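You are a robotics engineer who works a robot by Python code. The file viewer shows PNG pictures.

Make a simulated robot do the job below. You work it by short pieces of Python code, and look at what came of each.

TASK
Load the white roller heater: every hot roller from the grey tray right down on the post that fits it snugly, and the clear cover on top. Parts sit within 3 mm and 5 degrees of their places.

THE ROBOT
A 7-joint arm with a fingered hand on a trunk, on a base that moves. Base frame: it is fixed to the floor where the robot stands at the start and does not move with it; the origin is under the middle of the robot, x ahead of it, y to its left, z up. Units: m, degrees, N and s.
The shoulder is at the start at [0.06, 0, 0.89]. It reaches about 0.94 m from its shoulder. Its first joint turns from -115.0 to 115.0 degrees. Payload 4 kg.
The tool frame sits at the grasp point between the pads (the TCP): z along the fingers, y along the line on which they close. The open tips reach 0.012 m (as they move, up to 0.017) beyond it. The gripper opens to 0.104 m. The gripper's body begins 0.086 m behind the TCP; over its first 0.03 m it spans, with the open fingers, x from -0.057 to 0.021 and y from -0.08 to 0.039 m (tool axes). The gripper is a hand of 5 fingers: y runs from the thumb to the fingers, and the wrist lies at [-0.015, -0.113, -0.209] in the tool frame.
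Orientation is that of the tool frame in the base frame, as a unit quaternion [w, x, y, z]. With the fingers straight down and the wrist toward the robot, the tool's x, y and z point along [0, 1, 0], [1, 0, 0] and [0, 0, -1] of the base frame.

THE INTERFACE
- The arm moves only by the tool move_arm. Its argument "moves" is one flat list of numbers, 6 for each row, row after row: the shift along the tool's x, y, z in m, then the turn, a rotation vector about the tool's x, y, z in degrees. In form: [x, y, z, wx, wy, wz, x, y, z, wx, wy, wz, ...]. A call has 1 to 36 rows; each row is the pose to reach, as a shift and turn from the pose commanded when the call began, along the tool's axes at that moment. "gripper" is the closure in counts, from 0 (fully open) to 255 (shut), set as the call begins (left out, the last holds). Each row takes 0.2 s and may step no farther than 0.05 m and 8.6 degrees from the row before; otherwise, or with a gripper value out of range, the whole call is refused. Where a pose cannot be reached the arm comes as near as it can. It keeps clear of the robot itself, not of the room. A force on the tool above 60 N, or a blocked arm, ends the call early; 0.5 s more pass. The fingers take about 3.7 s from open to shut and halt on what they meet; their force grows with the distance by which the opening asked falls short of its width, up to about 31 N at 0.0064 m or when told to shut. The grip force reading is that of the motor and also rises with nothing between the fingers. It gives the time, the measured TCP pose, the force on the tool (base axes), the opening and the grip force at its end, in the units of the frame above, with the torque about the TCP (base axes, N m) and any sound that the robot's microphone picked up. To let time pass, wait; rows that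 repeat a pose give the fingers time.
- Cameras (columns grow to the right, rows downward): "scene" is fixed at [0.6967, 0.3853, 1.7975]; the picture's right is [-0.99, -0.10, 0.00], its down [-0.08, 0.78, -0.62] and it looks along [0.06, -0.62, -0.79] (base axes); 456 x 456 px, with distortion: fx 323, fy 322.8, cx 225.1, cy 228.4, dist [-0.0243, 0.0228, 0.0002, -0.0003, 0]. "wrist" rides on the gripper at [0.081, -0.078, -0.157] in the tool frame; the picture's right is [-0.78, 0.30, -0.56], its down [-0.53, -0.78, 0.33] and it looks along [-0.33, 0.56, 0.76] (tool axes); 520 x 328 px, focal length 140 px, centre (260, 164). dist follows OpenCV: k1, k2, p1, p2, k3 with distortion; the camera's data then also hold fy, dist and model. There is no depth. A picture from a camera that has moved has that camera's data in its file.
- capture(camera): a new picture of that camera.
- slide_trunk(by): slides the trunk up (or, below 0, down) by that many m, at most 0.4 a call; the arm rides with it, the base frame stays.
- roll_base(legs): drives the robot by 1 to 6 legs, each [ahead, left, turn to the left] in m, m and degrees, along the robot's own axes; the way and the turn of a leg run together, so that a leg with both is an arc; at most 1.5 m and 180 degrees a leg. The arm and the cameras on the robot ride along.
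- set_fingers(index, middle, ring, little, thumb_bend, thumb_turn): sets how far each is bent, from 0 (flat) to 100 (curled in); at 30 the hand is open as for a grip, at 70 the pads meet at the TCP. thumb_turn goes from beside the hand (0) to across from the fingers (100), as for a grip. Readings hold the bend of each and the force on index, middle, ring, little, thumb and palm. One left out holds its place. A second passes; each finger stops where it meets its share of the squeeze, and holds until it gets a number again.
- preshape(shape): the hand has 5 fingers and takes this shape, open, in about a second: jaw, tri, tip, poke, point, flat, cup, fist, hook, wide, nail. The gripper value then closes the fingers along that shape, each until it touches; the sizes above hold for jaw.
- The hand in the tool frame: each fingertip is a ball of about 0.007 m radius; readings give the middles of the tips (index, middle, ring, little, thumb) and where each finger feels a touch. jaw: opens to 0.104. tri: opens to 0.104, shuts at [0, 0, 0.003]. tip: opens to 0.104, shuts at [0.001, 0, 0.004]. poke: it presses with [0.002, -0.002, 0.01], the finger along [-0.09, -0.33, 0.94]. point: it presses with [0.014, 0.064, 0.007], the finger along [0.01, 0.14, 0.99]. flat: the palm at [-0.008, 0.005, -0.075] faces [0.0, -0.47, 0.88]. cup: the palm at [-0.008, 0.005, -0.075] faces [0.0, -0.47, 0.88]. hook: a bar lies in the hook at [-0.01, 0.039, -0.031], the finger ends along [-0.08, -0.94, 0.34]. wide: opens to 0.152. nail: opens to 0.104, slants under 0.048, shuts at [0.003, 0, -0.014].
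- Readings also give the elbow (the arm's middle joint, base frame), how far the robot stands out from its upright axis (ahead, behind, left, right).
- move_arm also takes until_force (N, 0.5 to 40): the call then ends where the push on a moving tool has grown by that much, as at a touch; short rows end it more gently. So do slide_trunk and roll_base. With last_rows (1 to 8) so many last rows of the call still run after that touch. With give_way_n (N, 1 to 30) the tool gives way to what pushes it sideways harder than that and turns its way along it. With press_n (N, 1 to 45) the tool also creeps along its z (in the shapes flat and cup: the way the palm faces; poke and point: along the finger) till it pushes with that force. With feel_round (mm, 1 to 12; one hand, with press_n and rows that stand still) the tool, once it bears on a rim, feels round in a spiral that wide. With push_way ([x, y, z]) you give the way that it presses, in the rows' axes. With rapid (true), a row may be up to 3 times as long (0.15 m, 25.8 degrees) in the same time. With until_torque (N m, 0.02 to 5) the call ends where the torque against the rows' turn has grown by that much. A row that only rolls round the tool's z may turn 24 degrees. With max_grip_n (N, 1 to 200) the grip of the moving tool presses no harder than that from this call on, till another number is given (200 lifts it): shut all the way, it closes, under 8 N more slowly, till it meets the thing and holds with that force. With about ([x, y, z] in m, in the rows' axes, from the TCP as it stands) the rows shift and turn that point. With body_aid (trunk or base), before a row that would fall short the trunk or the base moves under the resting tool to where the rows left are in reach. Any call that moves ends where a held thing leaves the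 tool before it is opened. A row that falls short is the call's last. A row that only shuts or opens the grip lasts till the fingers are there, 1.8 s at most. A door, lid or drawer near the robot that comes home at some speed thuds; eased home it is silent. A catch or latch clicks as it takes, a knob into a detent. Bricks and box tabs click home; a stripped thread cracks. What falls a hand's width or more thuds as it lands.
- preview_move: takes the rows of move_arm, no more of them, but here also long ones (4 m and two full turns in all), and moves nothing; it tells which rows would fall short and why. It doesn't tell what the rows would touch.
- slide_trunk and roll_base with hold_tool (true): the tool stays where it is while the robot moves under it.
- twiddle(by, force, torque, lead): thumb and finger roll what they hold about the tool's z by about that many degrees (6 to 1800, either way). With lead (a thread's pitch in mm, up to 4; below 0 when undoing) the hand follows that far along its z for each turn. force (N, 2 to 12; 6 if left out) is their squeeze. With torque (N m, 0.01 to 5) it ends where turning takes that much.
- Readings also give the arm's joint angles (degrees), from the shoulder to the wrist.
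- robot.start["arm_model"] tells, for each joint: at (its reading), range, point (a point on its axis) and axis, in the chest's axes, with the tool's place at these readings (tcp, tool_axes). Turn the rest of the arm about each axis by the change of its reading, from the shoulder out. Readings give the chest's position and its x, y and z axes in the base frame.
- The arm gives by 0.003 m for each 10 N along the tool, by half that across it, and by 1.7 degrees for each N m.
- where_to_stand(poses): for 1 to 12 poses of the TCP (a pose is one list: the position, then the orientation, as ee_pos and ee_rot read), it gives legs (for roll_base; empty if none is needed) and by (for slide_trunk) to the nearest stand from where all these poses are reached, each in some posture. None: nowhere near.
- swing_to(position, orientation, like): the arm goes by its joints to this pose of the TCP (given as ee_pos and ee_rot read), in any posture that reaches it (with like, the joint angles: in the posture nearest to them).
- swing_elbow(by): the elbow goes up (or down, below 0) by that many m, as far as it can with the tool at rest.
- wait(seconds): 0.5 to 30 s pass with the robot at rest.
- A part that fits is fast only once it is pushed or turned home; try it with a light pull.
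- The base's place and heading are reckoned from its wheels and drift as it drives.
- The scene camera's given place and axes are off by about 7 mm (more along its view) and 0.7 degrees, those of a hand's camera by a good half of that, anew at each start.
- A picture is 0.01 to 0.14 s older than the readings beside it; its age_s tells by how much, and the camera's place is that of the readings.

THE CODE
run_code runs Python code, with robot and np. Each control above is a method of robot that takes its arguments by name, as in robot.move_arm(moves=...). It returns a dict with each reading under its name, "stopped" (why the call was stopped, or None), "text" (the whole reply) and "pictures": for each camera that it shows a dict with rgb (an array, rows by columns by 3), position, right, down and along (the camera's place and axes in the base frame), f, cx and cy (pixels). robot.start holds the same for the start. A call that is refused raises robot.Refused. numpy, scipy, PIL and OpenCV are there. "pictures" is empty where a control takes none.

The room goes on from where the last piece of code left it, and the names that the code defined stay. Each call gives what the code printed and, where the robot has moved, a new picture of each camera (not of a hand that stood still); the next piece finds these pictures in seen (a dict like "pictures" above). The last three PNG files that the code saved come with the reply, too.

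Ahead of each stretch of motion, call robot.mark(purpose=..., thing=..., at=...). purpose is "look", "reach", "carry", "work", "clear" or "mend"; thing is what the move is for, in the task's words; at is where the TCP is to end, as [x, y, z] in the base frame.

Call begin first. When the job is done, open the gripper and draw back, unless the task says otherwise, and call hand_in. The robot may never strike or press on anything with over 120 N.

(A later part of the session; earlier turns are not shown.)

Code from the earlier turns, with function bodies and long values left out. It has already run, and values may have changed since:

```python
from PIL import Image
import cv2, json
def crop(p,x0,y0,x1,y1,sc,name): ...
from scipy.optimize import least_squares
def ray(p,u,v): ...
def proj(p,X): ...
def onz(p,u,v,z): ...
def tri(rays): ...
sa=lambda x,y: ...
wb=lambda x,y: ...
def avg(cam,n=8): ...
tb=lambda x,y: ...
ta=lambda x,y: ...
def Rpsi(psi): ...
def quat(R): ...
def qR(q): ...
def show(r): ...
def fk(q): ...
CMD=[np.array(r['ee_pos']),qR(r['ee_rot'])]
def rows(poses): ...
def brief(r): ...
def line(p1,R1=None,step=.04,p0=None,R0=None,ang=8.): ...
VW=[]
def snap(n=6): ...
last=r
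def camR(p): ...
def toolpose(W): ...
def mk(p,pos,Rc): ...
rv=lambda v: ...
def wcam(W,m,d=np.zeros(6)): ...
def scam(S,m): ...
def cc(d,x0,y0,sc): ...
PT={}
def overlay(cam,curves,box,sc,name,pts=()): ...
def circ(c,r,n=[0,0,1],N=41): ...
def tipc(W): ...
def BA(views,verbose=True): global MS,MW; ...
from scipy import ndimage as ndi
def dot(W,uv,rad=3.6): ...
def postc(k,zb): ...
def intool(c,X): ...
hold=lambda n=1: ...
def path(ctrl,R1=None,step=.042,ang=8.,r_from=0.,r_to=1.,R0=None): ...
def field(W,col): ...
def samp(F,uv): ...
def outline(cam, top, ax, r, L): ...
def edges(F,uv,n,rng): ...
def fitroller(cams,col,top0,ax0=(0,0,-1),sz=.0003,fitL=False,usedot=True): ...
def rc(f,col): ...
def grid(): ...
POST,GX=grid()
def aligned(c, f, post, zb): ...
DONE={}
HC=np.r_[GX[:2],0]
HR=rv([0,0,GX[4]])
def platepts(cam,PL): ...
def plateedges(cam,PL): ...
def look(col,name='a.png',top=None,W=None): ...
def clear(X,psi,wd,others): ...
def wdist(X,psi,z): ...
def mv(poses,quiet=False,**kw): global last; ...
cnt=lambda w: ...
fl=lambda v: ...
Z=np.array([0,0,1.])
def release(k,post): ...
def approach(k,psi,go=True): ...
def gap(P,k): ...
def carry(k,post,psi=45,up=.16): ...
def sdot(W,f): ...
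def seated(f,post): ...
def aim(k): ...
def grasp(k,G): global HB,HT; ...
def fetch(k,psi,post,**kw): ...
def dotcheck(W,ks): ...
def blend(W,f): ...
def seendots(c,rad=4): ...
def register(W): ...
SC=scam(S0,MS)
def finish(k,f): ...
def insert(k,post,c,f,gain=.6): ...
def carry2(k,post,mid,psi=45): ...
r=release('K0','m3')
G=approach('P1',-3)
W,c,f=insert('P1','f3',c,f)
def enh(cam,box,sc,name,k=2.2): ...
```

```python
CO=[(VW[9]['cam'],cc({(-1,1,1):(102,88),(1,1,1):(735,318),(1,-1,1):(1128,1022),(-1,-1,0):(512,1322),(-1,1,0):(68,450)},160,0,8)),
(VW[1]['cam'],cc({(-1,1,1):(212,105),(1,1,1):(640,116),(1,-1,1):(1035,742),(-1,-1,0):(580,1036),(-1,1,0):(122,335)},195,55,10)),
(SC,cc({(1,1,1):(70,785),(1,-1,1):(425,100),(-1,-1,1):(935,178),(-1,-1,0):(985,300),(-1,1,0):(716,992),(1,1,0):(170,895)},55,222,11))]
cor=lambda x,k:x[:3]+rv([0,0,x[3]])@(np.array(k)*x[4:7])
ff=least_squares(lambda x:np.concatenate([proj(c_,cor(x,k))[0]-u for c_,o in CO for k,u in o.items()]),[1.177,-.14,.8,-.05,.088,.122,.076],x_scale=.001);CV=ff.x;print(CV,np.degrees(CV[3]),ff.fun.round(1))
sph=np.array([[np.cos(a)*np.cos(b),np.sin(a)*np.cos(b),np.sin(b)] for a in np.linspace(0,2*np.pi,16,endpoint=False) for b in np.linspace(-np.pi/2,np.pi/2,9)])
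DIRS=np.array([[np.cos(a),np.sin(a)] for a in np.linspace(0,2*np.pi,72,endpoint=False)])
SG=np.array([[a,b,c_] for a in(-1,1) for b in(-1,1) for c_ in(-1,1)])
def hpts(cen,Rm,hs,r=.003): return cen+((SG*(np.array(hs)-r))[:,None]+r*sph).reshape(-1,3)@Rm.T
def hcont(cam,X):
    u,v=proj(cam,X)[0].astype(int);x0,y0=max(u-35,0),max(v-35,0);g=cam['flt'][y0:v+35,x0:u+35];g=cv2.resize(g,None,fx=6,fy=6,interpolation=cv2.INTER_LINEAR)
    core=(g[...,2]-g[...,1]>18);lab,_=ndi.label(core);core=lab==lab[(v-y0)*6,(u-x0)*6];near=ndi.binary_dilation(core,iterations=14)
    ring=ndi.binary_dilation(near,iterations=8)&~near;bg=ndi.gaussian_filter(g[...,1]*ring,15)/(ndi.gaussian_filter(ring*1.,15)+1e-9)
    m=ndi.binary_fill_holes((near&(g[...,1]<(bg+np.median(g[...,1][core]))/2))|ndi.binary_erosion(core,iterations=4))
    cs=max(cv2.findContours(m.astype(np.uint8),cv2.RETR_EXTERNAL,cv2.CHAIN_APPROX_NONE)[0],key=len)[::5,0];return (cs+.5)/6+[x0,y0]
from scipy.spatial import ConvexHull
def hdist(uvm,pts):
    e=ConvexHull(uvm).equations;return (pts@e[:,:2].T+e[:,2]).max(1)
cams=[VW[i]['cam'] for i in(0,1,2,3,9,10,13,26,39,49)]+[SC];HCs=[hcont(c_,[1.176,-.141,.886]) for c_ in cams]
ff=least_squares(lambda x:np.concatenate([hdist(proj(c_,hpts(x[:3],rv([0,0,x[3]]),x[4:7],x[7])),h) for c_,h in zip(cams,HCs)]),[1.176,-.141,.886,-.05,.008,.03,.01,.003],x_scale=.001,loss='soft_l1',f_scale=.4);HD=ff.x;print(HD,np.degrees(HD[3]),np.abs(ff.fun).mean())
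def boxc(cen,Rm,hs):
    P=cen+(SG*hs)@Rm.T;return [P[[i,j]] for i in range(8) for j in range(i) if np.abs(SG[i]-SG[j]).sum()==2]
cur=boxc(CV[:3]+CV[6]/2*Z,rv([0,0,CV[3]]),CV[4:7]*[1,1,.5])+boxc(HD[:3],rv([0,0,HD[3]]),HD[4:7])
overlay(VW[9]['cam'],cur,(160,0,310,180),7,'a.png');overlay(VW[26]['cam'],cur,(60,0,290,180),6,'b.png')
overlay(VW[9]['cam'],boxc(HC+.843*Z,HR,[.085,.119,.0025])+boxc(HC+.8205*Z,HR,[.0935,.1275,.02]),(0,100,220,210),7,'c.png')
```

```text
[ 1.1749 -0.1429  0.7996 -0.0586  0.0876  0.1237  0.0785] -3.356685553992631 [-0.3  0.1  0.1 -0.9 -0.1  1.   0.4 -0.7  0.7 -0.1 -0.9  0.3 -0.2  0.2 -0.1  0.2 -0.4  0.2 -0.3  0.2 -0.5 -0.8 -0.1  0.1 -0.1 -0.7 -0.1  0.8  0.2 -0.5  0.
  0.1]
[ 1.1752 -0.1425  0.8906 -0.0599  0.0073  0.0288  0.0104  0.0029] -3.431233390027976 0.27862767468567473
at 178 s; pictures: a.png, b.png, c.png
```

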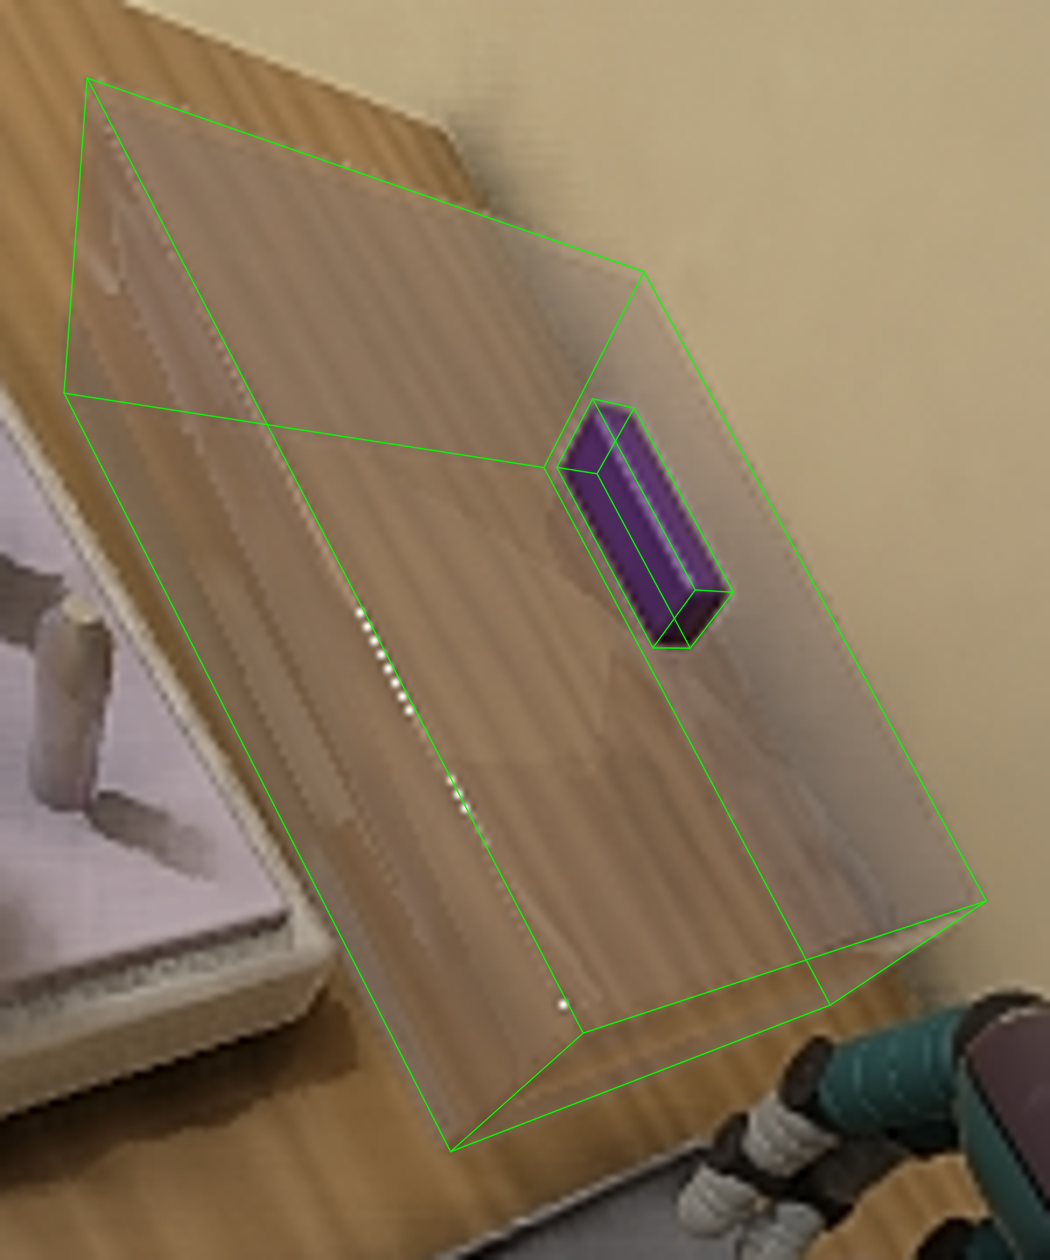

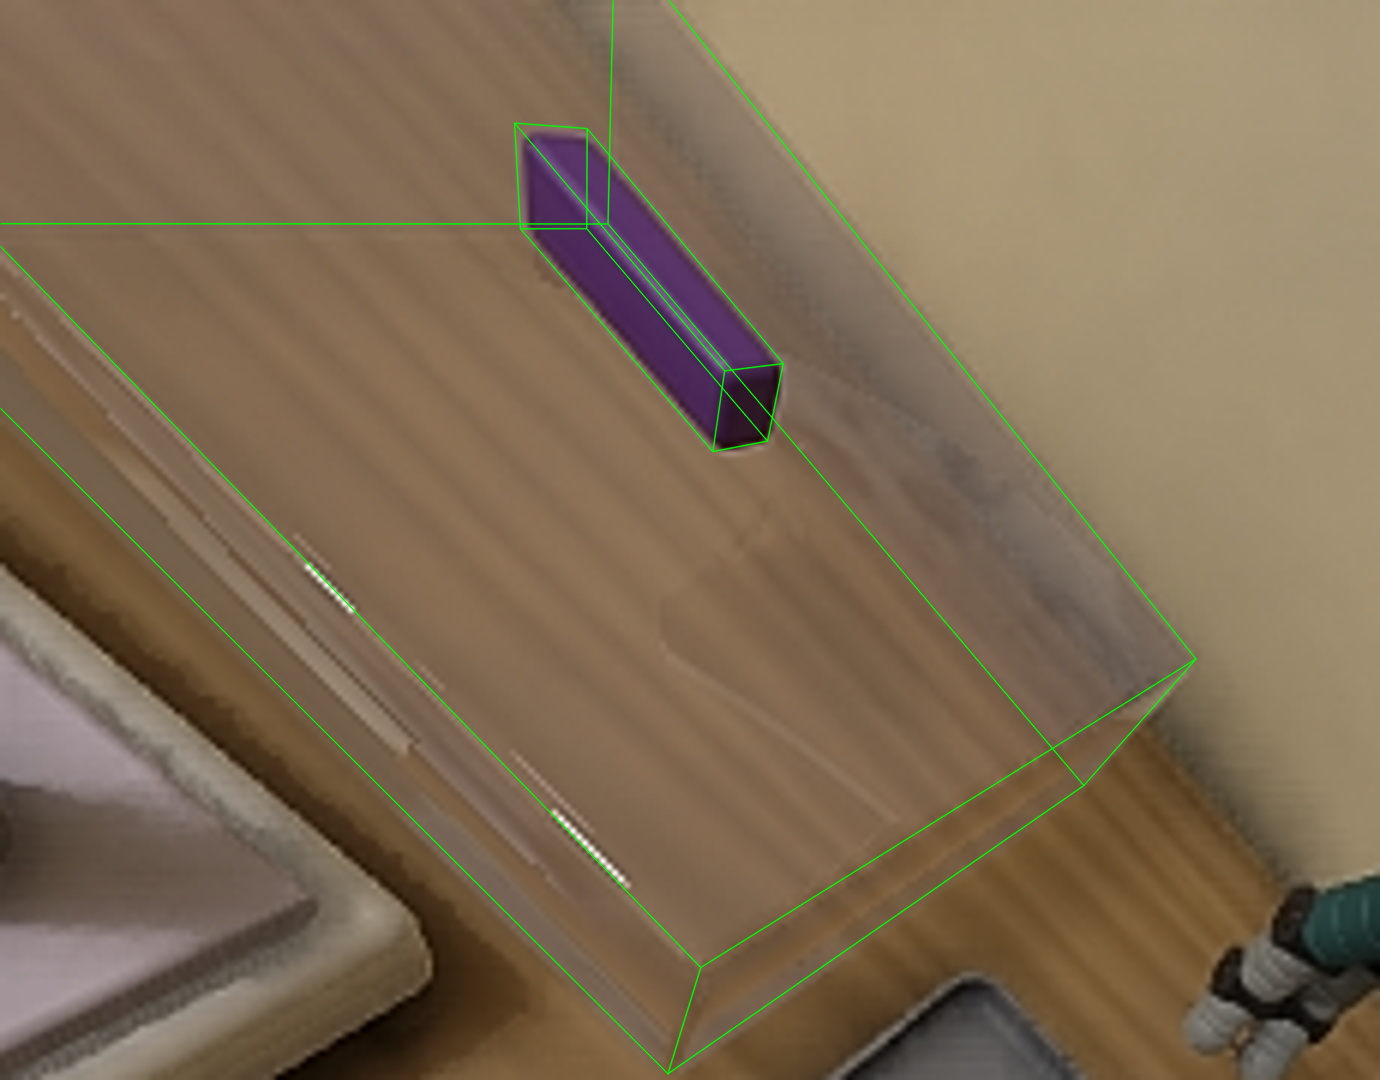

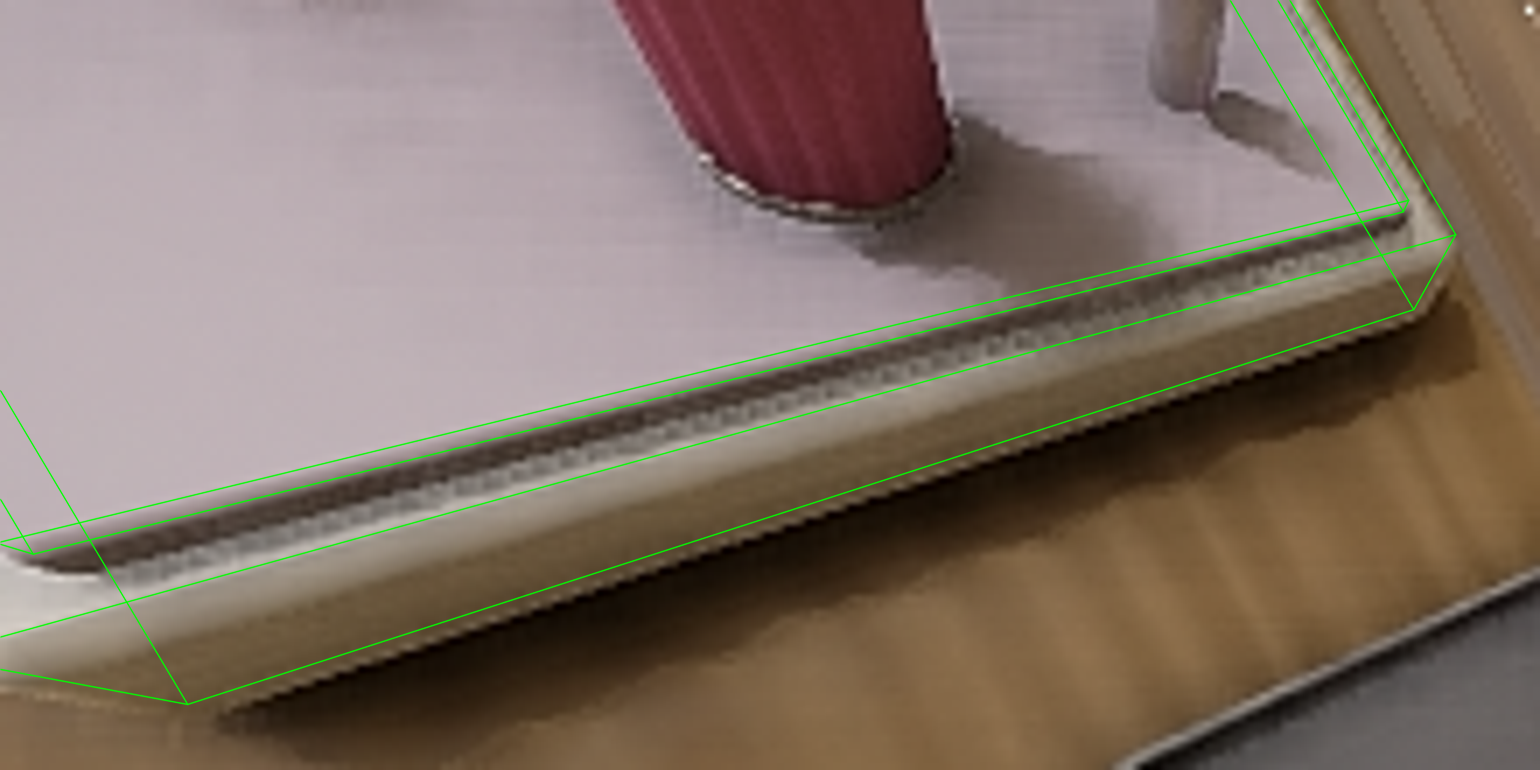

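```python
from scipy.sparse import lil_matrix
GR={'K3':4,'K2':10,'P2':14,'P0':19,'Y2':23,'P3':27,'Y1':32,'Y0':36,'K1':40,'K0':44,'P1':48}
RL={'m0':8,'n1':13,'m1':17,'n2':22,'f0':26,'f1':31,'m2':35,'n3':39,'f2':43,'m3':47,'f3':51}
def dot2(c,X,col,maxd=4,cmin=15):
    u0=proj(c,X)[0]
    if (X-c['position'])@c['along']<.04 or not(14<u0[0]<506 and 14<u0[1]<314):return None
    A=(proj(c,[X+[.001,0,0],X+[0,.001,0]])-u0).T;F=c['flt'];x0,y0=int(u0[0])-14,int(u0[1])-14;g=F[y0:y0+29,x0:x0+29];g=g[...,2] if col=='Y' else g[...,1]
    yy,xx=np.mgrid[y0:y0+29,x0:x0+29]+.5;u=u0.copy();Ai=np.linalg.inv(A)
    for it in range(6):
        rr=np.linalg.norm(np.stack([xx-u[0],yy-u[1]],-1)@Ai.T,axis=-1);m=rr<7.5
        if m.sum()<12:return None
        lo,hi=np.percentile(g[m],25),np.percentile(g[m],90);w=np.clip((g[m]-lo)/(hi-lo+1e-6)-.12,0,.8);u=np.array([(w*xx[m]).sum(),(w*yy[m]).sum()])/(w.sum()+1e-9)
    ring=proj(c,circ(X,.0085,N=25))+u-u0;ch={'K':F[...,0]-F[...,1],'P':np.minimum(F[...,2]-F[...,1],2*(F[...,0]-F[...,1])),'Y':F[...,0]-F[...,2]}[col]
    if np.linalg.norm(Ai@(u-u0))<maxd and hi-lo>35 and samp(ch,ring).min()>cmin:return u
X0={**{k:PT[k] for k in GR},**{'s'+q:np.r_[POST[q][:2],.907] for q in RL}}
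OB=[]
for i,V in enumerate(VW):
    if i in(4,8,18):continue
    for k in GR:
        if i<GR[k]:
            u=dot2(V['cam'],X0[k],k[0])
            if u is not None:OB.append((i,k,u))
    for q in RL:
        if i>=RL[q]:
            u=dot2(V['cam'],X0['s'+q],DONE[q][0])
            if u is not None:OB.append((i,'s'+q,u))
def BA2(OB):
    vs=sorted({o[0] for o in OB});ns=sorted({o[1] for o in OB});nv=len(vs)
    by={i:([ns.index(o[1]) for o in OB if o[0]==i],np.array([o[2] for o in OB if o[0]==i])) for i in vs}
    def res(x):
        X=x[6+6*nv:].reshape(-1,3);o=[x[:3]/.005,x[3:6]/.008]
        for j,i in enumerate(vs):
            d=x[6+6*j:12+6*j];c_=wcam(VW[i],x[:6],d);o+=[d[:3]/.0007,d[3:]/.0012,((proj(c_,X[by[i][0]])-by[i][1])/.18).ravel()]
        o.append([(x[2]+.0015)/.0001]);return np.concatenate(o)
    x0=np.r_[MW,np.zeros(6*nv),np.ravel([X0[k] for k in ns])];J=lil_matrix((len(res(x0)),len(x0)));J[:,:6]=1;a=6
    for j,i in enumerate(vs):
        n=len(by[i][0]);J[a:a+6+2*n,6+6*j:12+6*j]=1
        for m,p in enumerate(by[i][0]):J[a+6+2*m:a+8+2*m,6+6*nv+3*p:9+6*nv+3*p]=1
        a+=6+2*n
    f=least_squares(res,x0,jac_sparsity=J,x_scale=.001,loss='soft_l1',f_scale=2,tr_options=dict(atol=1e-10,btol=1e-10))
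    Jd=f.jac.toarray();sd=np.sqrt(np.diag(np.linalg.pinv(Jd.T@Jd)));print(len(OB),'rms',np.sqrt(np.mean(f.fun**2)),np.abs(f.fun).max(),f.x[:6],sd[:6])
    return f.x[:6],{i:f.x[6+6*j:12+6*j] for j,i in enumerate(vs)},dict(zip(ns,f.x[6+6*nv:].reshape(-1,3)))
MW2,DV,XP=BA2(OB)
for k in XP:print(k,XP[k],XP[k]-X0[k])
print(np.std(list(DV.values()),0))
```

```text
193 rms 0.3429311158449016 2.332215881829648 [ 0.0082 -0.0014 -0.0015 -0.0044  0.0067  0.0033] [0.0005 0.0005 0.0001 0.0014 0.0019 0.0009]
K0 [ 1.0762 -0.5185  0.8633] [-0.0016  0.0003 -0.0014]
K1 [ 1.0595 -0.3956  0.8636] [-0.001   0.0005 -0.0011]
K2 [ 1.0615 -0.3277  0.8636] [-0.0011  0.0005 -0.0011]
K3 [ 0.9865 -0.3371  0.8634] [-0.0014  0.001  -0.0012]
P0 [ 0.9819 -0.492   0.864 ] [-0.0019  0.0008 -0.0007]
P1 [ 1.0671 -0.4634  0.8635] [-0.0015  0.0006 -0.0012]
P2 [ 0.998  -0.3974  0.8635] [-0.0012  0.0011 -0.0012]
P3 [ 1.123  -0.3581  0.8636] [-0.0011  0.0004 -0.0011]
Y0 [ 1.1256 -0.5082  0.8634] [-0.0014  0.0003 -0.0013]
Y1 [ 1.1232 -0.4569  0.8636] [-0.0016  0.0007 -0.0011]
Y2 [ 1.1198 -0.41    0.8636] [-0.001   0.0002 -0.001 ]
sf0 [ 1.0203 -0.1665  0.9081] [-0.001   0.0002  0.0011]
sf1 [ 1.0193 -0.1099  0.9079] [-0.0013  0.0008  0.0009]
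sf2 [ 1.019  -0.0553  0.9067] [-0.0009 -0.0007 -0.0003]
sm0 [ 0.9655 -0.1666  0.908 ] [-0.0013  0.0007  0.001 ]
sm1 [ 0.965  -0.1107  0.908 ] [-0.0011  0.0005  0.001 ]
sm2 [ 0.9645 -0.055   0.9079] [-0.0009  0.0002  0.0009]
sm3 [0.9645 0.0012 0.9094] [-0.0007  0.0002  0.0024]
sn1 [ 0.9117 -0.1108  0.9079] [-0.0007  0.0012  0.0009]
sn2 [ 0.9108 -0.0552  0.908 ] [-0.0008  0.0007  0.001 ]
sn3 [0.9107 0.0008 0.9079] [-0.0007  0.0005  0.0009]
[0.0004 0.0004 0.0004 0.0002 0.0001 0.0003]
at 178 s; pictures: none, as the robot has not moved
```

```python
MW=MW2
for i,V in enumerate(VW):V['cam']=wcam(V,MW,DV.get(i,np.zeros(6)))
ks=[q for q in RL if 's'+q in XP];ij=lambda k:np.array(['nmf'.index(k[0])-1,int(k[1])-1.5])
mod=lambda x,k:x[:2]+rv([0,0,x[4]])[:2,:2]@(ij(k)*x[2:4])
ff=least_squares(lambda x:np.concatenate([mod(x,k)-XP['s'+k][:2] for k in ks])*1000,GX);GX=ff.x;print(GX,np.degrees(GX[4]),ff.fun.round(1))
HC=np.r_[GX[:2],0];HR=rv([0,0,GX[4]])
SD={q:(XP['s'+q] if q not in('f2','m3','f3') else np.r_[mod(GX,q),.908]) for q in RL}
def hullsamp(uvm,sp=2.5):
    h=ConvexHull(uvm);V=uvm[h.vertices];U=[];N=[]
    for a,b in zip(V,np.roll(V,-1,0)):
        L=np.linalg.norm(b-a)
        if L<8:continue
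        for t in np.arange(3,min(L-2,2000),sp):U.append(a+(b-a)*t/L);N.append([(b-a)[1]/L,-(b-a)[0]/L])
    U=np.array(U);N=np.array(N);ok=(U>5).all(1)&(U<[515,323]).all(1);return U[ok],N[ok]
def iswood(cam,uv):
    f=np.stack([samp(cam['flt'][...,j],uv) for j in range(3)],-1)+1;return (f[:,2]/f[:,0]<.62)&(f[:,2]/f[:,0]>.3)&(f[:,1]/f[:,0]>.68)&(f[:,1]/f[:,0]<.85)&(f[:,0]>80)
BD=np.r_[GX[:2],.82,GX[4],.095,.13,.02,.005]
vi=[0,1,2,5,6,11,12,15,16,20,21,24,25,28,29,33,34,37,38,41,42,45,46,49,50]
bp=lambda x:hpts(x[:3],rv([0,0,x[3]]),x[4:7],x[7])
for it in range(2):
    E=[]
    for i in vi:
        c_=VW[i]['cam'];U,N=hullsamp(proj(c_,bp(BD)));e,w=edges(c_['flt'][...,2],U,N,3);ok=(w>12)&iswood(c_,e+2.5*N);E.append((c_,e[ok]))
    ff=least_squares(lambda x:np.concatenate([hdist(proj(c_,bp(x)),e) for c_,e in E if len(e)]+[[(x[2]-x[6]-.8)/.001]]),BD,x_scale=.001,loss='cauchy',f_scale=.4);BD=ff.x
print('body',BD,np.degrees(BD[3]),np.median(np.abs(ff.fun)),len(ff.fun))
CB=np.r_[CV[:2]-[.001,0],.839,CV[3],.0885,.1245,.0395]
cp=lambda x:x[:3]+(SG*x[4:7])@rv([0,0,x[3]]).T
def covF(c_):f=c_['flt'];return 100*f[...,2]/(f[...,1]+1)
for it in range(2):
    E=[]
    for i in [0,1,2,3,5,7,9,10,13,14,24,25,26,28,39]:
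        c_=VW[i]['cam'];U,N=hullsamp(proj(c_,cp(CB)));e,w=edges(covF(c_),U,N,2.5);ok=(w>2)&(w<12);E.append((c_,e[ok]))
    ff=least_squares(lambda x:np.concatenate([hdist(proj(c_,cp(x)),e) for c_,e in E if len(e)]),CB,x_scale=.001,loss='cauchy',f_scale=.4);CB=ff.x
print('cover',CB,np.degrees(CB[3]),np.median(np.abs(ff.fun)),len(ff.fun))
cams=[VW[i]['cam'] for i in(0,1,2,3,9,10,13,26,39,49)]
ff=least_squares(lambda x:np.concatenate([hdist(proj(c_,bp(x)),h) for c_,h in zip(cams,HCs)]),HD,x_scale=.001,loss='soft_l1',f_scale=.4);HD=ff.x;print('handle',HD,np.degrees(HD[3]),np.abs(ff.fun).mean())
HC=np.r_[BD[:2],0];HR=rv([0,0,BD[3]])
pl=boxc(HC+.8435*Z,HR,[.0845,.1195,.003])
overlay(VW[9]['cam'],pl,(0,100,220,210),7,'c.png');overlay(VW[25]['cam'],pl,(75,70,285,300),6,'b.png')
```

```text
[ 0.9652 -0.0828  0.0541  0.0559  0.0063] 0.3611774579457231 [ 0.1  0.  -0.4 -0.3  0.3  0.   0.1  0.  -0.6  0.2  0.1 -0.5  0.5  0.2 -0.2 -0.2  0.   0.7  0.1 -0.2]
body [ 0.9653 -0.0827  0.8196  0.0094  0.096   0.131   0.0195  0.0074] 0.5390772445770433 0.19008391907613031 2715
cover [ 1.1711 -0.1433  0.8392 -0.0621  0.0863  0.1231  0.0414] -3.5589174593814255 0.35879305065057565 1031
handle [ 1.1737 -0.1415  0.8909 -0.0623  0.0072  0.0288  0.0103  0.0026] -3.57106602638918 0.21733012006396848
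at 178 s; pictures: c.png, b.png
```

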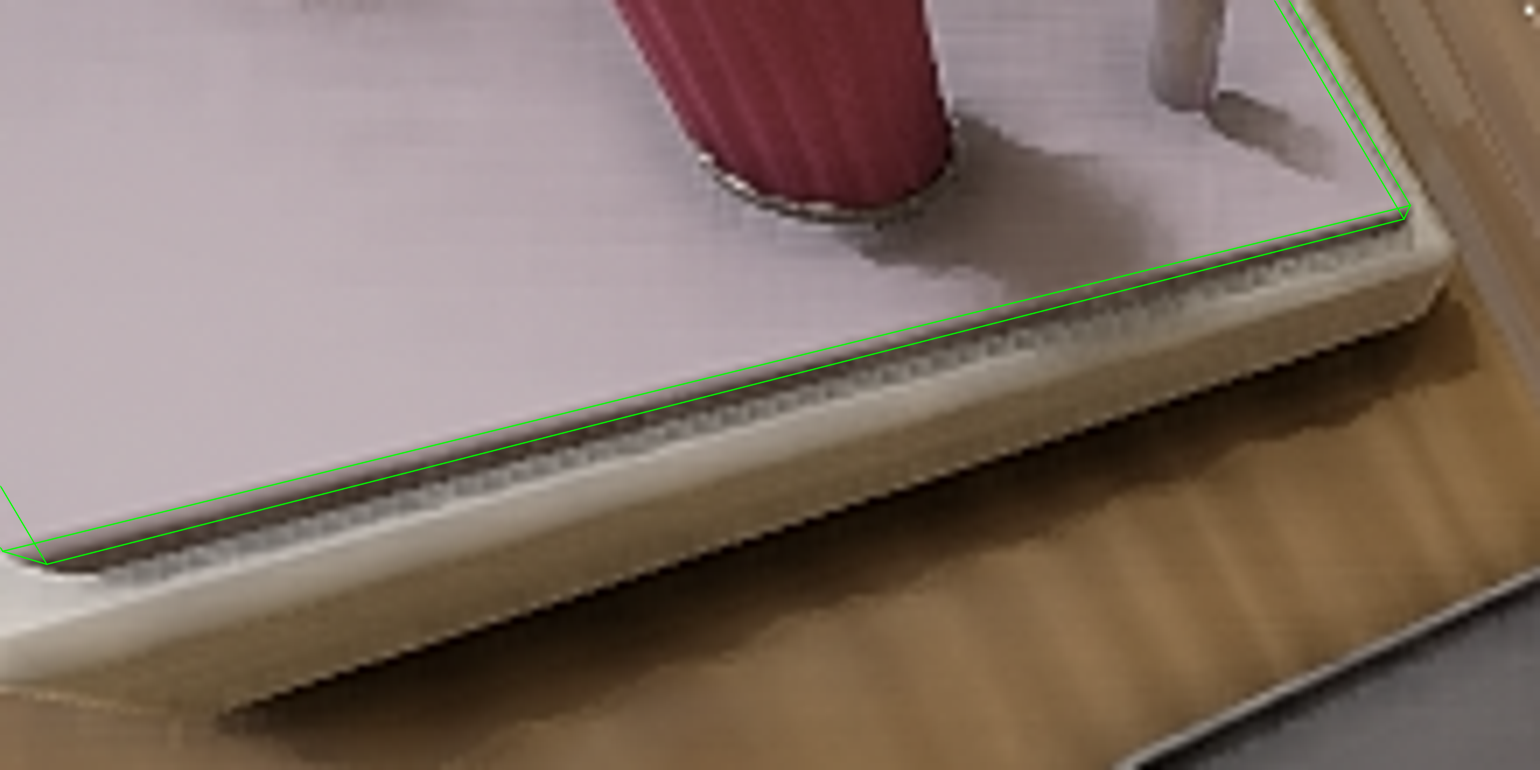

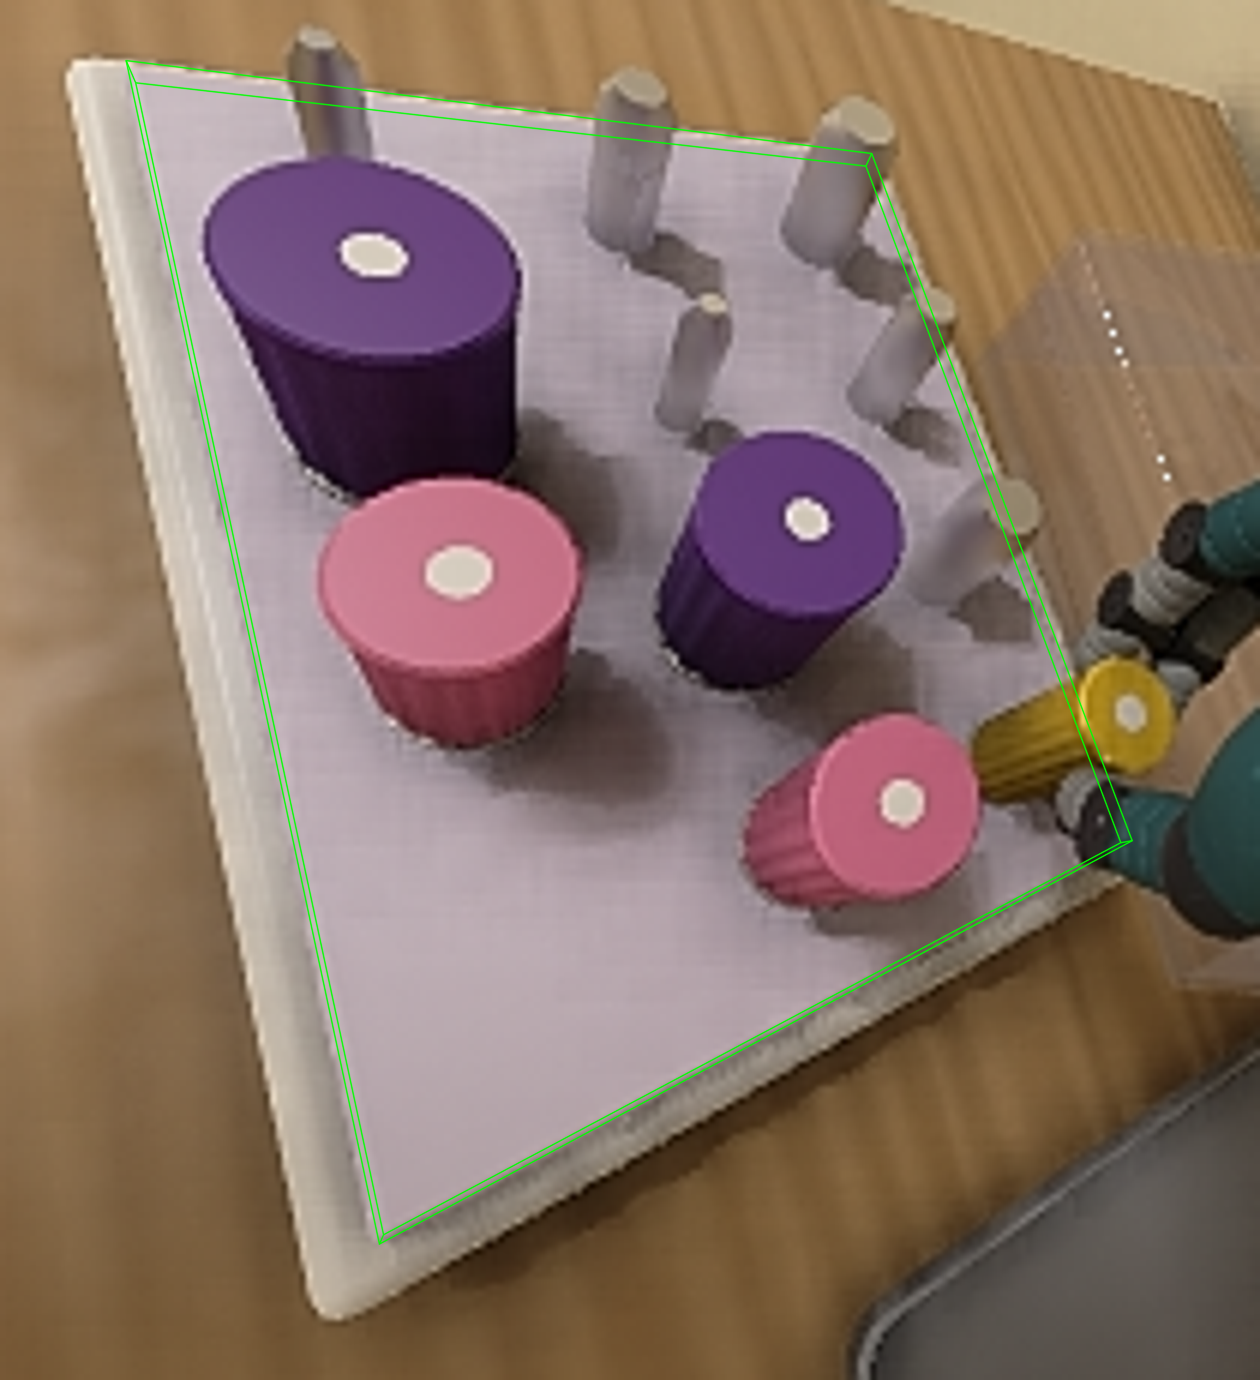

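```python
r=release('P1','f3');assert r['grip_width']>.042
CMD[0]=np.array(r['ee_pos']);CMD[1]=rv([0,0,np.radians(-.15)])@CMD[1]
RC=Rpsi(-3.55);g=np.r_[HD[:2],.921];p0=CMD[0]
P=path([p0,p0+.02*Z,p0+.06*Z,np.r_[g[:2],.955],g],RC,r_from=.15,r_to=.95)
t=robot.preview_move(moves=rows(P+[(g-.028*Z,RC),(g+.1*Z,RC),([.9653,-.0827,1.02],Rpsi(.5)),([.9653,-.0827,.93],Rpsi(.5))]))['text'].split('\n')[0];print(len(P),t);assert 'every row' in t
robot.mark(purpose='reach',thing='clear cover',at=fl(np.r_[g[:2],.8945]))
r=mv(P,gripper=cnt(.028))
def register(W):
    c=wcam(W,MW);D={q:dot2(c,SD[q],DONE[q][0],4,10) for q in SD};D={q:u for q,u in D.items() if u is not None}
    def res(d):
        c=wcam(W,MW,d);return np.concatenate([d[:3]/.0006,d[3:]/.0006]+[(proj(c,SD[q])[0]-u)/(.2 if q not in('f2','m3','f3') else .6) for q,u in D.items()])
    f=least_squares(res,np.zeros(6),x_scale=.001,loss='soft_l1');d=f.x
    W['d']=d;W['cam']=wcam(W,MW,d);W['dots']=D;print('reg',d,list(D),f.fun[6:].round(1),'tool',W['cam']['tool'][0]);return W['cam']
W=snap(10);c=register(W)
h=hcont(c,HD[:3]);ff=least_squares(lambda x:hdist(proj(c,bp(np.r_[x[:2],HD[2],x[2],HD[4:]])),h),HD[[0,1,3]],x_scale=.001,loss='cauchy',f_scale=.4);print(ff.x,np.degrees(ff.x[2]))
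CH=np.array([.088,.1232,.04])
overlay(c,tipc(W)+boxc(HD[:3],rv([0,0,HD[3]]),HD[4:7])+boxc(np.r_[HD[:2],.84],rv([0,0,HD[3]]),CH),(110,70,340,290),6,'a.png')
```

```text
t 179.1 stop None pos [1.0176, 0.0009, 0.8976] psi 44.8 tilt [-1.47  1.23] F [-0.4, 0.3, -0.6] T [-0.02, 0.0, -0.01] w 0.0481 ff [0.0, 0.0, 0.1, 0.1, 0.1, 0.1] q [3.7, 27.7, -15.7, 101.2, 57.1, 49.6, -98.6] chest z 1.0109
    mean force: [0.93, 0.37, 0.34]
    joints allow a turn about the tool's z of: [240.0, -150.0]
10 every row is in reach
t 181.7 stop None pos [1.1756, -0.1431, 0.9215] psi -3.6 tilt [0.01 0.16] F [0.2, 0.5, -0.3] T [-0.01, 0.0, -0.01] w 0.027 ff [0.0, 0.1, 0.0, 0.0, 0.1, 0.0] q [0.3, 45.1, -31.4, 72.4, 51.3, 38.7, -46.1] chest z 1.0105
    joints allow a turn about the tool's z of: [110.0, -80.0]
reg [0. 0. 0. 0. 0. 0.] [] [] tool [ 1.175  -0.1429  0.9206]
[ 1.1744 -0.142  -0.0568] -3.2553219071209845
at 182 s; pictures: scene, wrist, a.png
```

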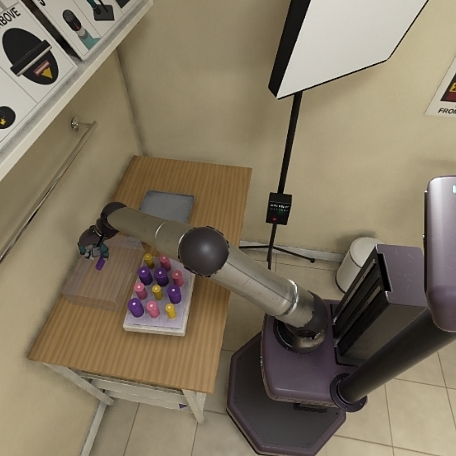

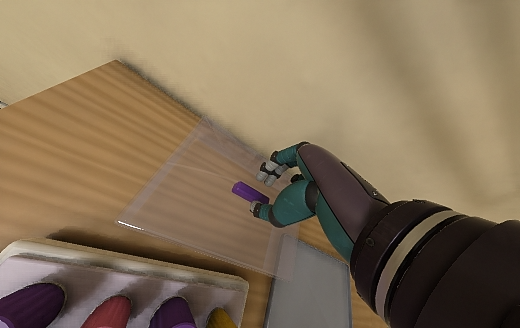

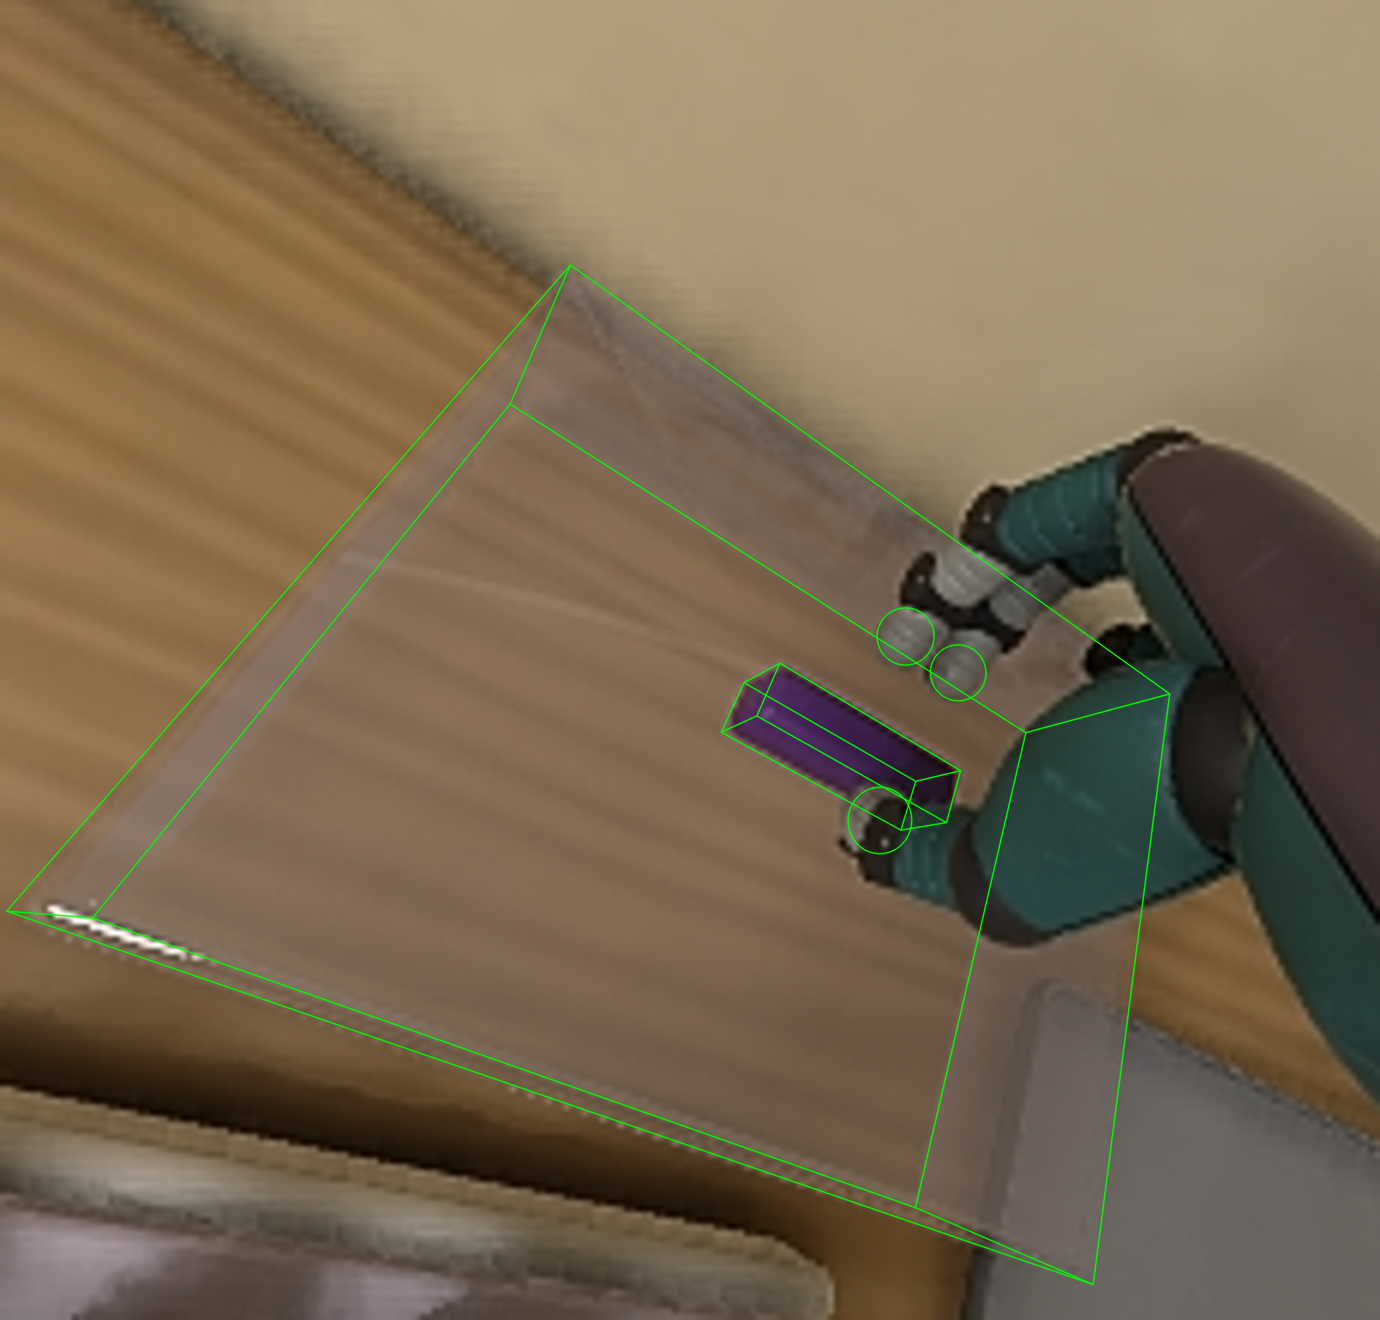

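```python
CMD[0]=c['tool'][0].copy();G=np.array([1.1742,-.142,.8945])
r=mv(line(G,step=.0135));assert not r['stopped'] and max(r['finger forces'])<1
WA=snap(10);WA['cam']=wcam(WA,MW);print(WA['cam']['tool'][0])
r=mv(hold(1),gripper=255,max_grip_n=24);print(r['fingertips'])
WB=snap(10);WB['cam']=wcam(WB,MW)
for V,n in((WA,'a.png'),(WB,'b.png')):overlay(V['cam'],boxc(HD[:3],rv([0,0,HD[3]]),HD[4:7])+boxc(np.r_[HD[:2],.84],rv([0,0,HD[3]]),CH),(80,70,340,290),5,n)
```

```text
t 182.5 stop None pos [1.1741, -0.1401, 0.8947] psi -3.5 tilt [ 0.16 -0.  ] F [-0.3, 0.3, 0.5] T [-0.01, 0.02, 0.04] w 0.027 ff [0.0, 0.1, 0.1, 0.0, 0.2, 0.0] q [1.2, 46.4, -29.0, 74.2, 53.0, 35.2, -48.8] chest z 1.0105
    joints allow a turn about the tool's z of: [120.0, -80.0]
[ 1.1743 -0.1404  0.8946]
t 184.2 stop None pos [1.1739, -0.14, 0.8942] psi -3.5 tilt [ 0.16 -0.  ] F [-0.2, 0.3, -0.1] T [-0.02, -0.03, 0.03] w 0.0093 ff [12.4, 10.9, 0.1, 0.1, 23.6, 0.1] q [1.3, 46.4, -28.9, 74.3, 53.0, 35.2, -49.0] chest z 1.0105
    mean force: [-0.04, 0.05, 0.55]
    touch: [[0.0079, 0.0086, 0.0039], [-0.0098, 0.009, 0.0036], -, -, [0.0005, -0.0066, 0.003]]
    joints allow a turn about the tool's z of: [120.0, -80.0]
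[[0.0076, 0.0127, 0.0043], [-0.01, 0.013, 0.0042], [-0.0251, -0.0069, -0.0619], [-0.0359, -0.0076, -0.0675], [0.0006, -0.0119, 0.0026]]
at 184 s; pictures: scene, wrist, a.png, b.png
```

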